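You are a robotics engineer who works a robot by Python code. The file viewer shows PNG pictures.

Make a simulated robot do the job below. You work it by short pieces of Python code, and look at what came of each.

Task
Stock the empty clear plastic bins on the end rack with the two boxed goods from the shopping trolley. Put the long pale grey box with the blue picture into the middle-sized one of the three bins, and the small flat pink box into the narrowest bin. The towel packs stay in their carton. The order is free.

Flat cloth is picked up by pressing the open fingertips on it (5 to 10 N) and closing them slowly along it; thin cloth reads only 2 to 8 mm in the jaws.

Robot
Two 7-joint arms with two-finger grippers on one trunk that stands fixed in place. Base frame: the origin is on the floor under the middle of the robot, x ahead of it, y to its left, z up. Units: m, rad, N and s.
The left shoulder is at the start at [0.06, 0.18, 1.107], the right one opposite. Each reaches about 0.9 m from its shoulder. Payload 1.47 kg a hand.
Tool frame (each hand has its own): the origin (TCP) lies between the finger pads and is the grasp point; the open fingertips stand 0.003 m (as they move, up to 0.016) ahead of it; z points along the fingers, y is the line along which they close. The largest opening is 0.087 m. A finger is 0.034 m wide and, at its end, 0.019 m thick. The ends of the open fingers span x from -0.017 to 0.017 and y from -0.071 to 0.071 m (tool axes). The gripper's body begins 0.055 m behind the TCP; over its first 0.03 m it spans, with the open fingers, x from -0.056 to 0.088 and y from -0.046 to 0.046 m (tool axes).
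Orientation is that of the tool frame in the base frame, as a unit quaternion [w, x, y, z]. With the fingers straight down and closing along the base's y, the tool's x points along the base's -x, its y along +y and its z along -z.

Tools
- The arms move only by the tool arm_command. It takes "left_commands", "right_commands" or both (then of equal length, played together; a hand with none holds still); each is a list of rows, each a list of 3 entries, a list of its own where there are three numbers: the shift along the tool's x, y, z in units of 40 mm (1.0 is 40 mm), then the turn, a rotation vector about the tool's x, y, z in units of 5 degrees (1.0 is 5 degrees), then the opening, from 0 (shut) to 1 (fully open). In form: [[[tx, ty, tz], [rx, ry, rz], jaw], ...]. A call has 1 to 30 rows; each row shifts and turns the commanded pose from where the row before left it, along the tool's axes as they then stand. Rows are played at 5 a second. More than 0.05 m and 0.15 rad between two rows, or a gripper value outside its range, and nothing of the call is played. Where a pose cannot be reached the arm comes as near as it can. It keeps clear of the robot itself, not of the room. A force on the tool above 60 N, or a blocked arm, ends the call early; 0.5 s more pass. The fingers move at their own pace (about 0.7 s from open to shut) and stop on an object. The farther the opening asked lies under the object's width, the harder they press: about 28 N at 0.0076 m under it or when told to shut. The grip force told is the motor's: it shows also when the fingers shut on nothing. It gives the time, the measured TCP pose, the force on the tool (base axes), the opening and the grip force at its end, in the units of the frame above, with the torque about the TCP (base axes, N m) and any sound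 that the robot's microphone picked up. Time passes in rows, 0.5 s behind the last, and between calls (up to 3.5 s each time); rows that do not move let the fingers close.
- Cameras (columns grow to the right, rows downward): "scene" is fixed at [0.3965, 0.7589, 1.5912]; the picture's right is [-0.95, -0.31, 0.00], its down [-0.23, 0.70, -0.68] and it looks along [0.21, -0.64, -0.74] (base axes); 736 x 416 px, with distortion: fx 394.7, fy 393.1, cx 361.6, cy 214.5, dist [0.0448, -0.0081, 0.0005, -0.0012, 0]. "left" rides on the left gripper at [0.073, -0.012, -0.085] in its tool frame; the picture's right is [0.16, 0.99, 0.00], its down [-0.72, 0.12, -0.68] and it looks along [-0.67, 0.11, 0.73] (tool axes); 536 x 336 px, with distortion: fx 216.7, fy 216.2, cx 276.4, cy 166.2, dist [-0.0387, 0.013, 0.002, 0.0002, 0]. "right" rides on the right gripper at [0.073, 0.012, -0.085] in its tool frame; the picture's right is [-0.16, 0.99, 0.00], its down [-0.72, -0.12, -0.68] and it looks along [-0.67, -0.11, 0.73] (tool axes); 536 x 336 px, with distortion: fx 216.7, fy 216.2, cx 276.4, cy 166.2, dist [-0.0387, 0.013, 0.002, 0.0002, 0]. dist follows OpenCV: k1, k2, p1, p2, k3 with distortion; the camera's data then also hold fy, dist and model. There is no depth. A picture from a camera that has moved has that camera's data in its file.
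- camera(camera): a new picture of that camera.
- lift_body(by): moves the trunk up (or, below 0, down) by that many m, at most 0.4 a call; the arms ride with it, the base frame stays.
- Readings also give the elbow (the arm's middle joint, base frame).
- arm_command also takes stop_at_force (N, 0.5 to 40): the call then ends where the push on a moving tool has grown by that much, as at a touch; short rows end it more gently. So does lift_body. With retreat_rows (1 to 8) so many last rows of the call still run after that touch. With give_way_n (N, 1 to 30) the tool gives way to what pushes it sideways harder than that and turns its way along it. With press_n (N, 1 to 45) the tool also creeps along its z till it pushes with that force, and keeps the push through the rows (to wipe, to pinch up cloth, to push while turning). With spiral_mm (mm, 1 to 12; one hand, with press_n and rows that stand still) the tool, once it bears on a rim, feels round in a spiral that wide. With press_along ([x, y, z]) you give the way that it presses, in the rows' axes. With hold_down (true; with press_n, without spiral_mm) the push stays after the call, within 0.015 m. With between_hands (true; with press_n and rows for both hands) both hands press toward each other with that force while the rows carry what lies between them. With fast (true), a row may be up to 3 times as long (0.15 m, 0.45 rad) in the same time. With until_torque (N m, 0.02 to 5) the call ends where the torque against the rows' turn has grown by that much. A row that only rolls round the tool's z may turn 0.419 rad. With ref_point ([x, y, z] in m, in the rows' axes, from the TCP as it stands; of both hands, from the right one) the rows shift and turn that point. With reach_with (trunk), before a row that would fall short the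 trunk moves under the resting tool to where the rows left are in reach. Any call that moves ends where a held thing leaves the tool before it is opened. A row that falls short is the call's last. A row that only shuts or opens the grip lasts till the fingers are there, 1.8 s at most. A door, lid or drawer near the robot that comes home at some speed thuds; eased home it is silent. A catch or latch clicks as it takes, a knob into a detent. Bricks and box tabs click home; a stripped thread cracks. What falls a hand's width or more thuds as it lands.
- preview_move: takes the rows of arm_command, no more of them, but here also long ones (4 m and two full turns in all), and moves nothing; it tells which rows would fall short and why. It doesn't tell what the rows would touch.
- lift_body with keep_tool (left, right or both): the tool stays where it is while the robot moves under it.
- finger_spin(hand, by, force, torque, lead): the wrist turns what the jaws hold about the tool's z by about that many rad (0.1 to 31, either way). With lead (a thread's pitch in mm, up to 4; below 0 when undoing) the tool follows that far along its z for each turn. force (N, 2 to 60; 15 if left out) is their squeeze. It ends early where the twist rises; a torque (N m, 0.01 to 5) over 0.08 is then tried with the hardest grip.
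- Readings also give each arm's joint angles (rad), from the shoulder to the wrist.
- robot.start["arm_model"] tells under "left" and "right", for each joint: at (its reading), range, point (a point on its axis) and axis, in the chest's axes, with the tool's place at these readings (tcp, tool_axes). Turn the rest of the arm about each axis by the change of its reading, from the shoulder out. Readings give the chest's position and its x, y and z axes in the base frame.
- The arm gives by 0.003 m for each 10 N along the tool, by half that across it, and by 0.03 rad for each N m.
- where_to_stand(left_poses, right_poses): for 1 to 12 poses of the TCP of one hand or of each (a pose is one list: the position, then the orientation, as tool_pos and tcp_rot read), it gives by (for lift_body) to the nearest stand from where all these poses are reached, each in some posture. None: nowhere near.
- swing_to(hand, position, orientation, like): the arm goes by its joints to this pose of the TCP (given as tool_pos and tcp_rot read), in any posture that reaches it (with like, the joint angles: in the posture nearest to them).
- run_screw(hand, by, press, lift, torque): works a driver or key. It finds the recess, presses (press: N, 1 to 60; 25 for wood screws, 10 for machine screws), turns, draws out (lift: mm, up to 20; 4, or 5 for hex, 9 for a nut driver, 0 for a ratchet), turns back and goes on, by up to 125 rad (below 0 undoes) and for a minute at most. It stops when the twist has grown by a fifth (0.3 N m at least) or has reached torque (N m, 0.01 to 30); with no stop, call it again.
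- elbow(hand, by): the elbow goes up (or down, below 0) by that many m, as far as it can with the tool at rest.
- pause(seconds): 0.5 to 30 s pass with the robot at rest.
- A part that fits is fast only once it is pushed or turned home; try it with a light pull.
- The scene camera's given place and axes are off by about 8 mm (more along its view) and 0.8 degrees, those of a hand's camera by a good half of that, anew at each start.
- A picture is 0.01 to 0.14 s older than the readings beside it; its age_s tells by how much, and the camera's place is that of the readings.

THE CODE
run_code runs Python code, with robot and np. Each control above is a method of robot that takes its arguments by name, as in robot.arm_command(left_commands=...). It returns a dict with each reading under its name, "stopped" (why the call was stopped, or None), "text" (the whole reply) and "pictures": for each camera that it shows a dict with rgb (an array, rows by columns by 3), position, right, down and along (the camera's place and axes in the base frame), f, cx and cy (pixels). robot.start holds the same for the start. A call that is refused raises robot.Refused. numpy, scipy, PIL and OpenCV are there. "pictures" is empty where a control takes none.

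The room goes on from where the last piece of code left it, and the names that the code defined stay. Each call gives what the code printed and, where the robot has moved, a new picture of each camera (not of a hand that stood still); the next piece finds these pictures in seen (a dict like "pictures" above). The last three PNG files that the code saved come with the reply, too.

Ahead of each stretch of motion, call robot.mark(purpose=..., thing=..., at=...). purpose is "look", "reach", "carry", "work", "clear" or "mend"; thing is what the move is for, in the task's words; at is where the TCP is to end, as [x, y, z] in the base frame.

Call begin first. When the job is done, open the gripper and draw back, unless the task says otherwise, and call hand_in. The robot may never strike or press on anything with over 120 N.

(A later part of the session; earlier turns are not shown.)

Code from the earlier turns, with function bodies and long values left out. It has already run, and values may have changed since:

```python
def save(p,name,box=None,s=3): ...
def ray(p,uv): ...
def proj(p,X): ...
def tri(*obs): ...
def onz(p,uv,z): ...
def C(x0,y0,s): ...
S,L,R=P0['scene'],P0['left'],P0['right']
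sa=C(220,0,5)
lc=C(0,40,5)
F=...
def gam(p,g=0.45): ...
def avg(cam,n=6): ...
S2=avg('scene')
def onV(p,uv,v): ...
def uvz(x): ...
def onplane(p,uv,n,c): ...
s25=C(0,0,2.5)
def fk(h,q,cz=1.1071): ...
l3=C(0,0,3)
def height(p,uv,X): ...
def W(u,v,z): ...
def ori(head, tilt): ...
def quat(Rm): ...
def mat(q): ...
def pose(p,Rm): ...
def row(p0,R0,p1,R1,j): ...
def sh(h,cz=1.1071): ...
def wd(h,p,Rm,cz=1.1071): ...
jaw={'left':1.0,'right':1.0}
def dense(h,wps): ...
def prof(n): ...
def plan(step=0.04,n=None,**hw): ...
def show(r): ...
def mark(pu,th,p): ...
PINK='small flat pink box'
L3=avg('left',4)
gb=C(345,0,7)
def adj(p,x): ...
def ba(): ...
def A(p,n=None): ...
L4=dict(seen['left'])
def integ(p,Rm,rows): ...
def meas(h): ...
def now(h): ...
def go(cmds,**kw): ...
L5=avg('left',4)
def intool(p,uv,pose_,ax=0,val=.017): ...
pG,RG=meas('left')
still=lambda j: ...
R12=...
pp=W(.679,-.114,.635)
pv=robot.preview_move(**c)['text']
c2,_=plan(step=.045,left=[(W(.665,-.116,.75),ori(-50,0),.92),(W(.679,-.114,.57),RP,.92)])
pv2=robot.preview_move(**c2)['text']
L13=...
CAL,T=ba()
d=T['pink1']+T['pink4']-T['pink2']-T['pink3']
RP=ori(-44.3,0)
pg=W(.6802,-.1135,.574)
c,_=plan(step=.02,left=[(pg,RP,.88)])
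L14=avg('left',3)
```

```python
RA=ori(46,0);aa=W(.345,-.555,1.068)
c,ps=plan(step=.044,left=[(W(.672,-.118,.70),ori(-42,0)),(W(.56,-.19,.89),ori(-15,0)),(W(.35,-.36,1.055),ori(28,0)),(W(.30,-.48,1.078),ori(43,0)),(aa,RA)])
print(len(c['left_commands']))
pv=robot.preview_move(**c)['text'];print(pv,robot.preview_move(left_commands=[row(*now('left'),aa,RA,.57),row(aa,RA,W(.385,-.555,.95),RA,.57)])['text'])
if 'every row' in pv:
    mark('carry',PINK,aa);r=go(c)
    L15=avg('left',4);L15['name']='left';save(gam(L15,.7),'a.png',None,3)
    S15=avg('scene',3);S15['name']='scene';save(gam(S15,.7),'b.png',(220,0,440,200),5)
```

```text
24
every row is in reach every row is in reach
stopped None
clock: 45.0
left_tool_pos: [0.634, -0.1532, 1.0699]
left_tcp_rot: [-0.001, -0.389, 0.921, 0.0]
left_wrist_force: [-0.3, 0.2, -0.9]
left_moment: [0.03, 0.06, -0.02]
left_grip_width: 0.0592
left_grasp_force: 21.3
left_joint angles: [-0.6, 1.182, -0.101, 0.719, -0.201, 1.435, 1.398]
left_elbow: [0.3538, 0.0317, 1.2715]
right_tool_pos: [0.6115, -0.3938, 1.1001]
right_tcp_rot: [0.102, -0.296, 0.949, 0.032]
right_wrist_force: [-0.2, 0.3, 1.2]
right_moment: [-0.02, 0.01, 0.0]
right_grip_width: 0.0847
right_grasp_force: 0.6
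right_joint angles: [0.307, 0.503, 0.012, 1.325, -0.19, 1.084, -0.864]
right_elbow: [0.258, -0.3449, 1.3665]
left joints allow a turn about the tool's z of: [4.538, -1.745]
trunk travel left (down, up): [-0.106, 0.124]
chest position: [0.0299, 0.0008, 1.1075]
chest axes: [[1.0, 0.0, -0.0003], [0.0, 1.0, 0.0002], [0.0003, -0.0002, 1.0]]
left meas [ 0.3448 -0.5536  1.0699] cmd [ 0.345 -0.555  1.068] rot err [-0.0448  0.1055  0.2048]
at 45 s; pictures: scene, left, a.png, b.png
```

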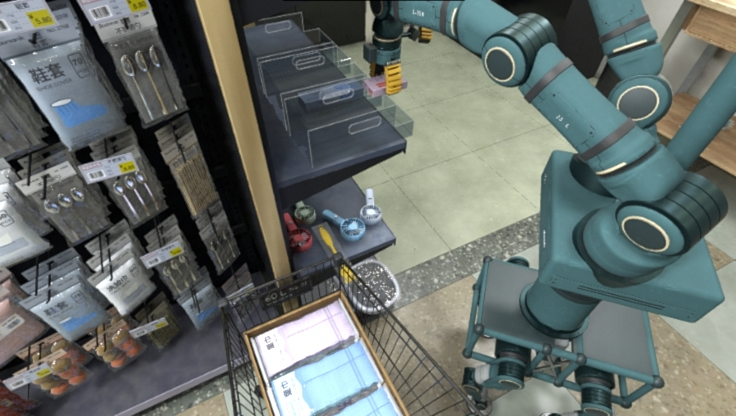

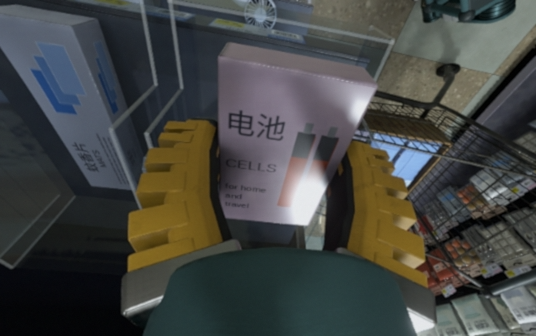

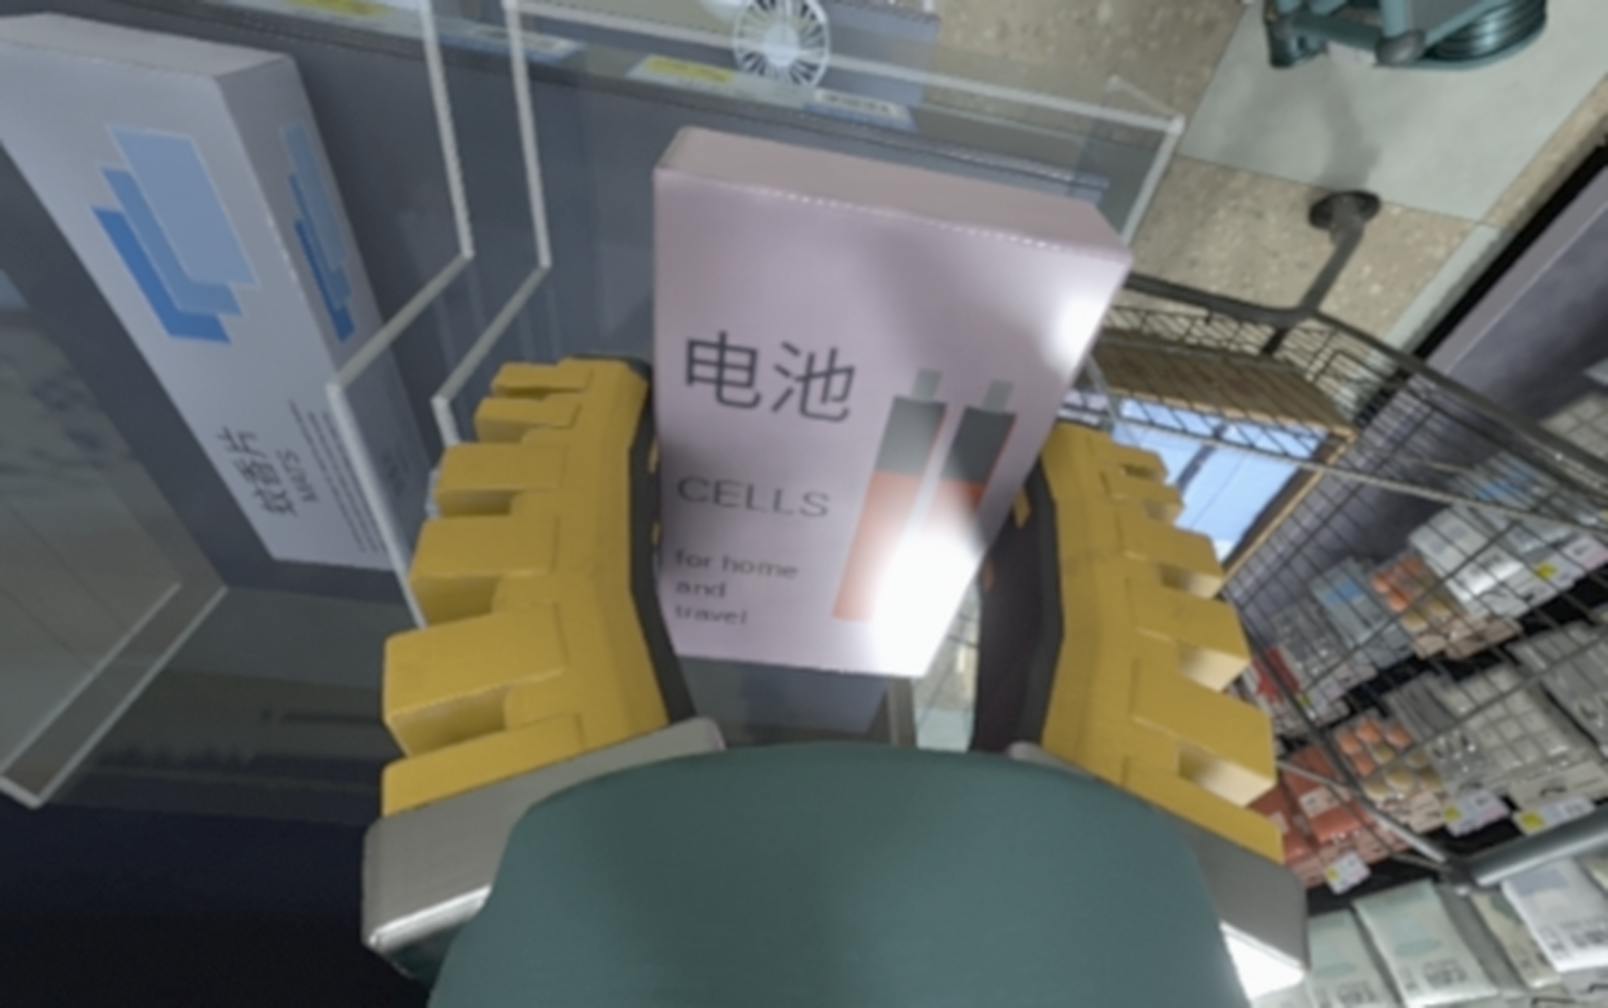

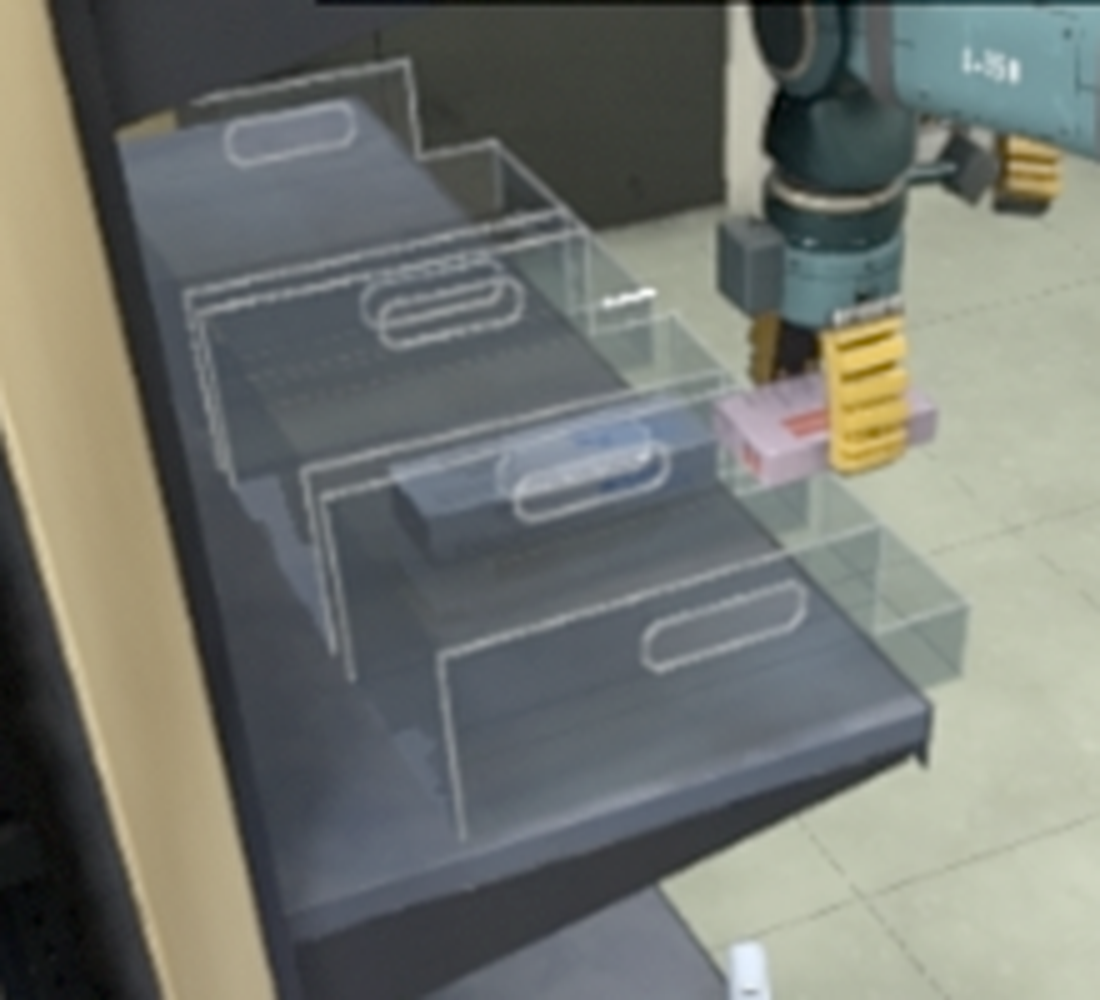

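```python
for k,q in {'w1 lowfront':(1179,123),'w2 step':(545,263),'w2 topfront':(440,403),'w3 step':(466,256),'w3 topfront':(335,389),'w4 topback':(36,803)}.items(): F[k].append((L15,l3(*q)))
CAL,T=ba()
for k in T:
    if k[:2] in ('w1','w2'): print(k,uvz(T[k]))
pm=meas('left')
for q in [(495,385),(478,410),(440,470),(412,575),(385,700),(1165,460),(1222,570),(1247,660),(1275,770)]: print(intool(A(L15),l3(*q),pm))
print('at .88',[intool(A(L4),s25(*q),(np.array([0.6654,0.3071,0.5846]),mat([0.055,-0.381,0.923,0.023])))[1].round(4) for q in [(305,335),(295,410),(297,490),(1055,425),(1070,510),(1072,580)]])
```

```text
[[-0.0071  0.0024 -0.0015 -0.0021  0.0073 -0.0029]
 [-0.0004 -0.0062  0.002  -0.0045  0.0025 -0.0026]
 [ 0.0039  0.0027  0.0024  0.0037 -0.0003 -0.0071]] 1.0619750286283065 [-0.0437 -0.5973 -1.2988 -3.0481 -0.8227 -0.131 ]
w1 lowfront [ 0.2886 -0.482   0.9808]
w1 step [ 0.3506 -0.4786  0.9796]
w2 lowfront [ 0.2937 -0.634   0.9783]
w2 step [ 0.3536 -0.633   0.9778]
w2 topfront [ 0.354  -0.6329  1.0429]
w2 topback [ 0.5949 -0.6263  1.043 ]
w1 topback [ 0.5899 -0.4734  1.0442]
w1 botback [ 0.5893 -0.4748  0.9315]
[ 0.017  -0.055   0.0017]
[ 0.017  -0.055  -0.0048]
[ 0.017  -0.0546 -0.018 ]
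[ 0.017  -0.0503 -0.035 ]
[ 0.017  -0.0462 -0.0497]
[0.017  0.0547 0.0055]
[ 0.017   0.0533 -0.0198]
[ 0.017   0.0494 -0.0353]
[ 0.017   0.0454 -0.0497]
at .88 [np.float64(-0.0686), np.float64(-0.0614), np.float64(-0.0542), np.float64(0.0675), np.float64(0.0586), np.float64(0.0514)]
at 45 s; pictures: none, as the robot has not moved
```

```python
pa=W(.385,-.5555,.952)
c,_=plan(step=.028,left=[(W(.378,-.5555,1.015),RA),(W(.385,-.5555,.963),RA)]);pv=robot.preview_move(**c)['text'];print(pv)
if 'every row' in pv:
    mark('carry',PINK,pa);r=go(c)
    if not r['stopped'] and np.linalg.norm(r['left_wrist_force'])<3:
        c,_=plan(n=6,left=[(W(.385,-.5555,.942),RA)]);r=go(c,stop_at_force=2.5)
    S16=avg('scene',4);S16['name']='scene';save(gam(S16,.7),'b.png',(220,0,440,200),5)
```

```text
every row is in reach
stopped None
clock: 46.8
left_tool_pos: [0.6629, -0.1266, 0.9641]
left_tcp_rot: [-0.001, -0.389, 0.921, -0.001]
left_wrist_force: [0.0, 0.0, -1.0]
left_moment: [0.01, 0.0, 0.03]
left_grip_width: 0.0592
left_grasp_force: 22.0
left_joint angles: [-0.508, 1.295, -0.117, 0.756, -0.206, 1.258, 1.346]
left_elbow: [0.3748, 0.0386, 1.2278]
right_tool_pos: [0.6113, -0.3937, 1.1001]
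right_tcp_rot: [0.102, -0.296, 0.949, 0.032]
right_wrist_force: [0.3, -0.9, -0.5]
right_moment: [-0.02, 0.01, -0.01]
right_grip_width: 0.0847
right_grasp_force: 0.5
right_joint angles: [0.307, 0.503, 0.012, 1.325, -0.19, 1.084, -0.864]
right_elbow: [0.2586, -0.3419, 1.3731]
left joints allow a turn about the tool's z of: [4.538, -1.92]
trunk travel left (down, up): [-0.106, 0.124]
chest position: [0.0297, 0.001, 1.1075]
chest axes: [[1.0, 0.0, -0.0001], [0.0, 1.0, 0.0], [0.0001, 0.0, 1.0]]
left meas [ 0.3841 -0.5549  0.9641] cmd [ 0.385  -0.5555  0.963 ] rot err [0.0607 0.1503 0.2048]
stopped stopped in row 6 (left hand): the force on the tool changed by as much as was asked; the commanded pose now lies on the row's line, as far along as the tool got
clock: 48.5
left_tool_pos: [0.6625, -0.1264, 0.9519]
left_tcp_rot: [0.0, -0.389, 0.921, -0.001]
left_wrist_force: [0.1, 0.1, 0.3]
left_moment: [-0.02, -0.01, -0.03]
left_grip_width: 0.0592
left_grasp_force: 22.1
left_joint angles: [-0.504, 1.309, -0.119, 0.77, -0.206, 1.23, 1.347]
left_elbow: [0.3794, 0.0379, 1.22]
right_tool_pos: [0.611, -0.3936, 1.1003]
right_tcp_rot: [0.102, -0.296, 0.949, 0.032]
right_wrist_force: [-0.5, 0.6, 0.1]
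right_moment: [0.01, 0.01, 0.02]
right_grip_width: 0.0847
right_grasp_force: 0.4
right_joint angles: [0.307, 0.503, 0.012, 1.325, -0.19, 1.084, -0.864]
right_elbow: [0.2586, -0.3419, 1.3731]
left joints allow a turn about the tool's z of: [4.538, -1.92]
trunk travel left (down, up): [-0.106, 0.124]
chest position: [0.0295, 0.0011, 1.1075]
chest axes: [[1.0, 0.0, 0.0001], [0.0, 1.0, -0.0001], [-0.0001, 0.0001, 1.0]]
stopped in row 6 (left hand): the force on the tool changed by as much as was asked; the commanded pose now lies on the row's line, as far along as the tool got
left meas [ 0.3839 -0.5545  0.9519] cmd [ 0.3839 -0.5545  0.9519] rot err [0. 0. 0.]
at 48 s; pictures: scene, left, b.png
```

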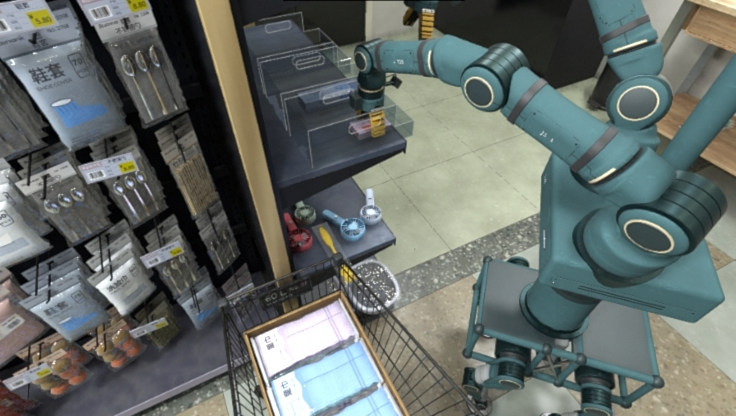

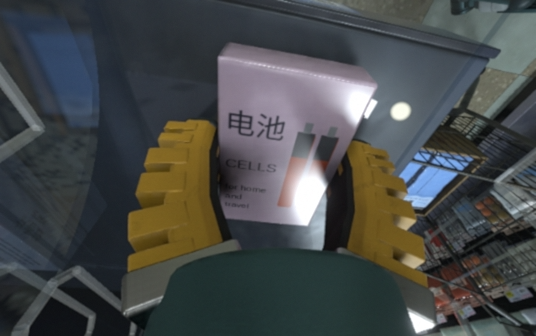

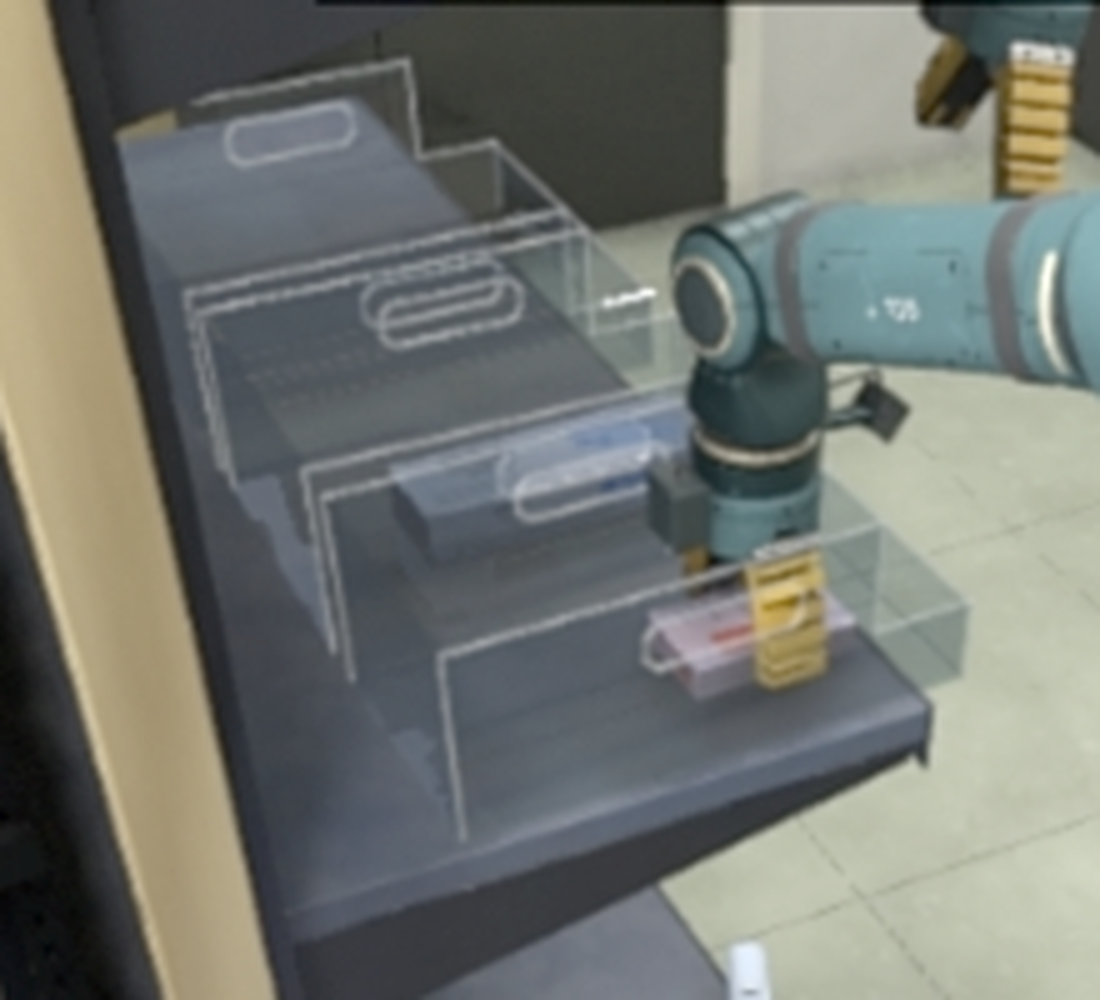

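```python
jaw['left']=.81;out=W(.25,-.45,1.085)
c,_=plan(step=.032,left=[(W(.378,-.555,1.0),RA,.81),(W(.335,-.553,1.06),RA,.81),(out,ori(35,0),1.0)])
c['left_commands']=[still(.74),still(.81),still(.81)]+c['left_commands']
pv=robot.preview_move(**c)['text'];print(pv)
if 'every row' in pv:
    mark('clear',PINK,out);r=go(c)
    S17=avg('scene',4);S17['name']='scene';save(gam(S17,.7),'b.png',(220,0,440,200),5)
    L17=avg('left',4);save(gam(L17,.7),'a.png',None,3)
    save(np.concatenate([S2['rgb'][:,200:440],S17['rgb'][:,200:440]],1),'c.png',None,3)
```

```text
every row is in reach
stopped None
clock: 52.9
left_tool_pos: [0.4933, -0.1453, 1.0854]
left_tcp_rot: [0.0, -0.3, 0.954, 0.0]
left_wrist_force: [0.5, 0.1, 0.2]
left_moment: [-0.01, 0.03, 0.04]
left_grip_width: 0.087
left_grasp_force: 0.1
left_joint angles: [-0.759, 0.78, -0.091, 1.48, -0.227, 1.122, 1.419]
left_elbow: [0.268, 0.0806, 1.3898]
right_tool_pos: [0.6113, -0.3937, 1.1]
right_tcp_rot: [0.102, -0.296, 0.949, 0.032]
right_wrist_force: [0.4, -0.2, 0.0]
right_moment: [-0.01, 0.03, -0.03]
right_grip_width: 0.0847
right_grasp_force: 0.4
right_joint angles: [0.307, 0.503, 0.012, 1.325, -0.19, 1.084, -0.864]
right_elbow: [0.2586, -0.3419, 1.3731]
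left joints allow a turn about the tool's z of: [4.887, -2.443]
trunk travel left (down, up): [-0.106, 0.124]
chest position: [0.0298, 0.001, 1.1075]
chest axes: [[1.0, 0.0, -0.0002], [0.0, 1.0, 0.0], [0.0002, 0.0, 1.0]]
left meas [ 0.25   -0.4494  1.0854] cmd [ 0.25  -0.45   1.085] rot err [0.     0.     0.0869]
at 53 s; pictures: scene, left, b.png, a.png, c.png
```

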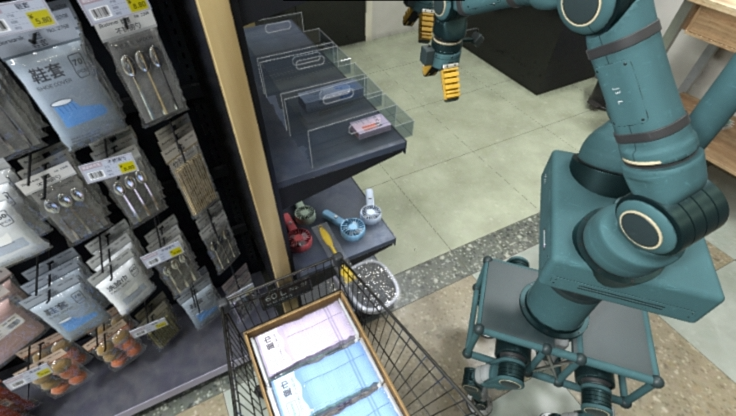

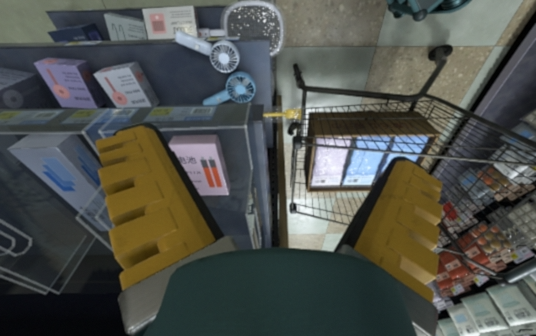

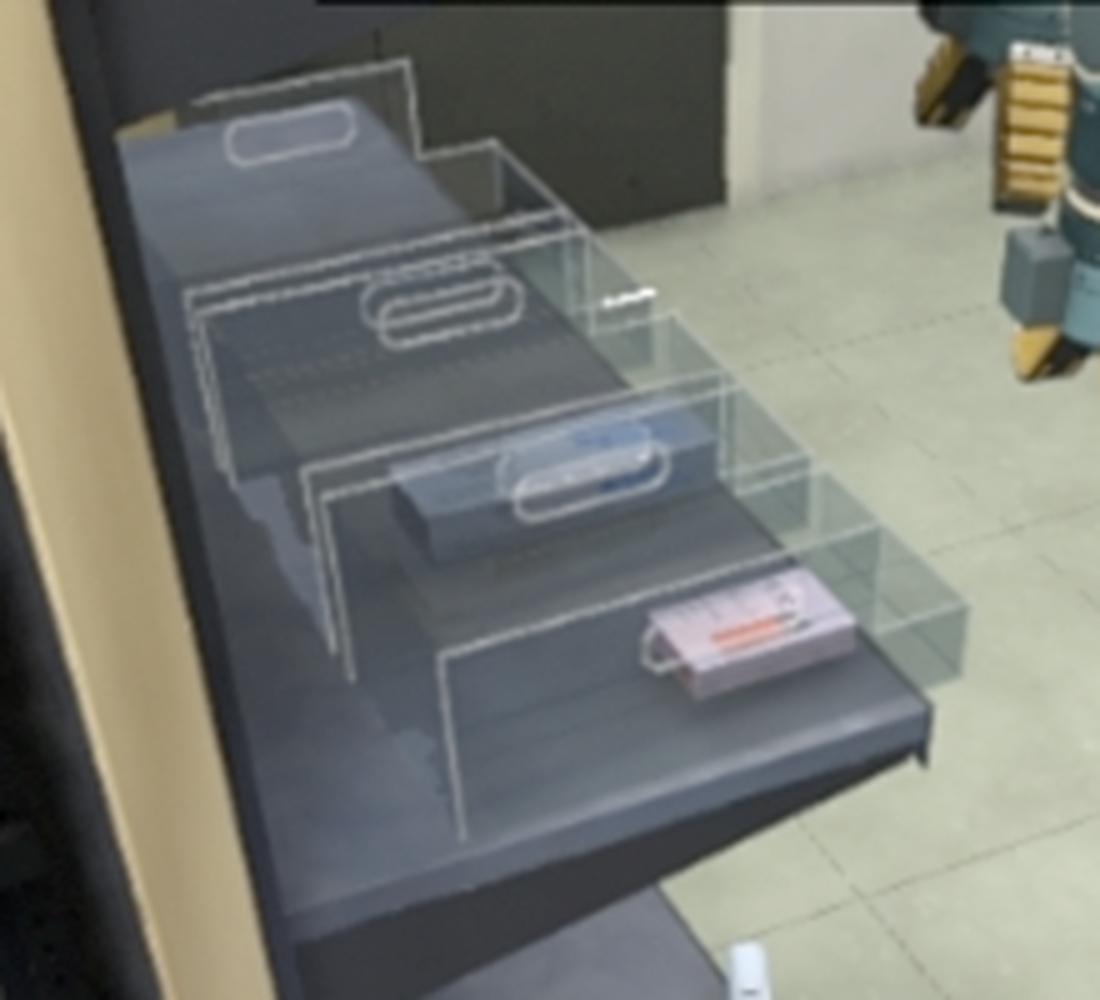

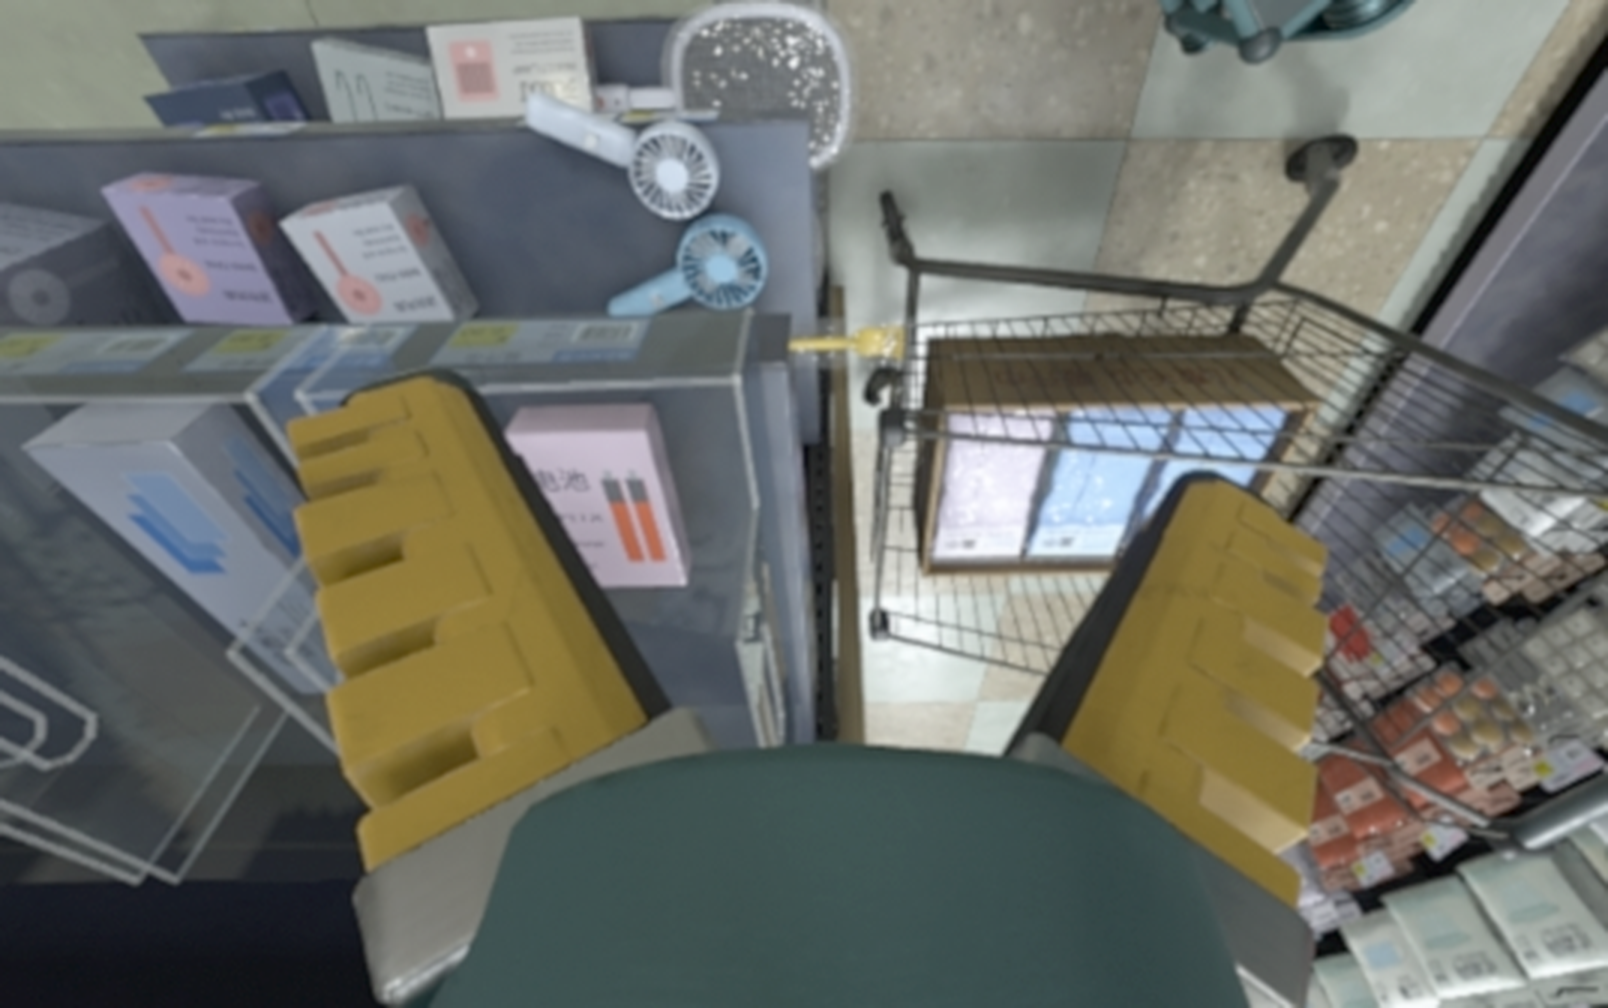

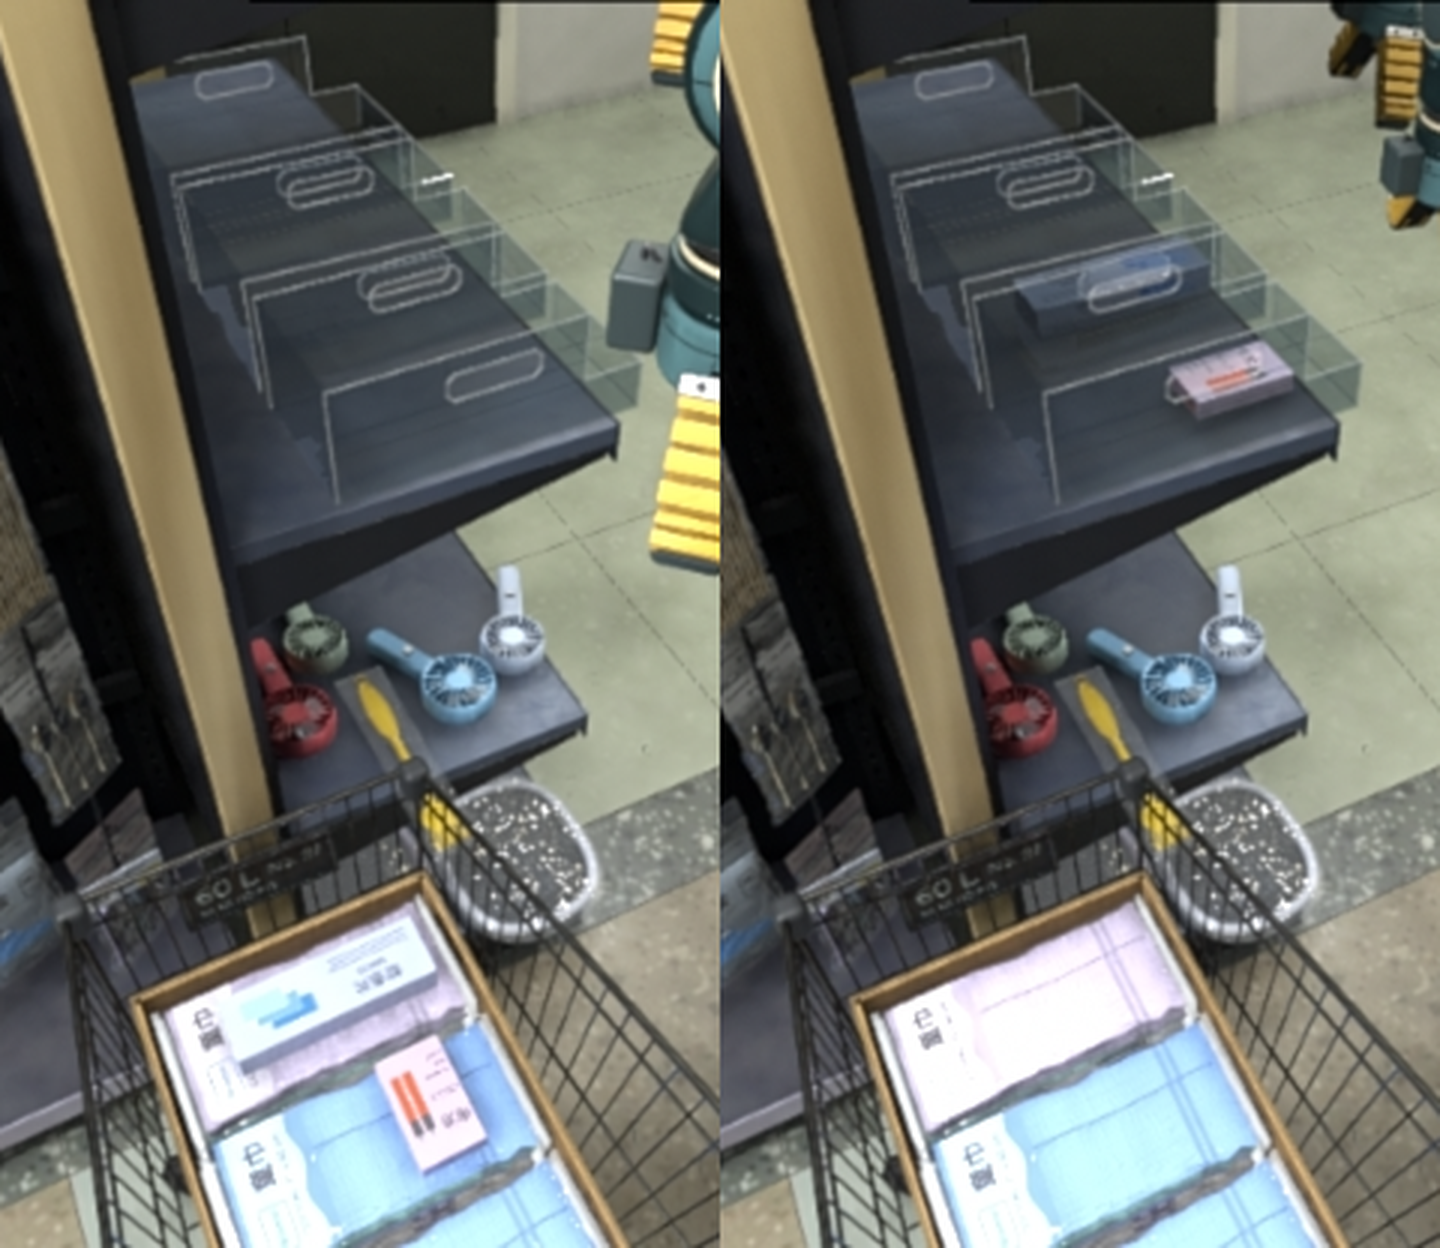

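Request:
hand_in()

```text
Handed in.
```

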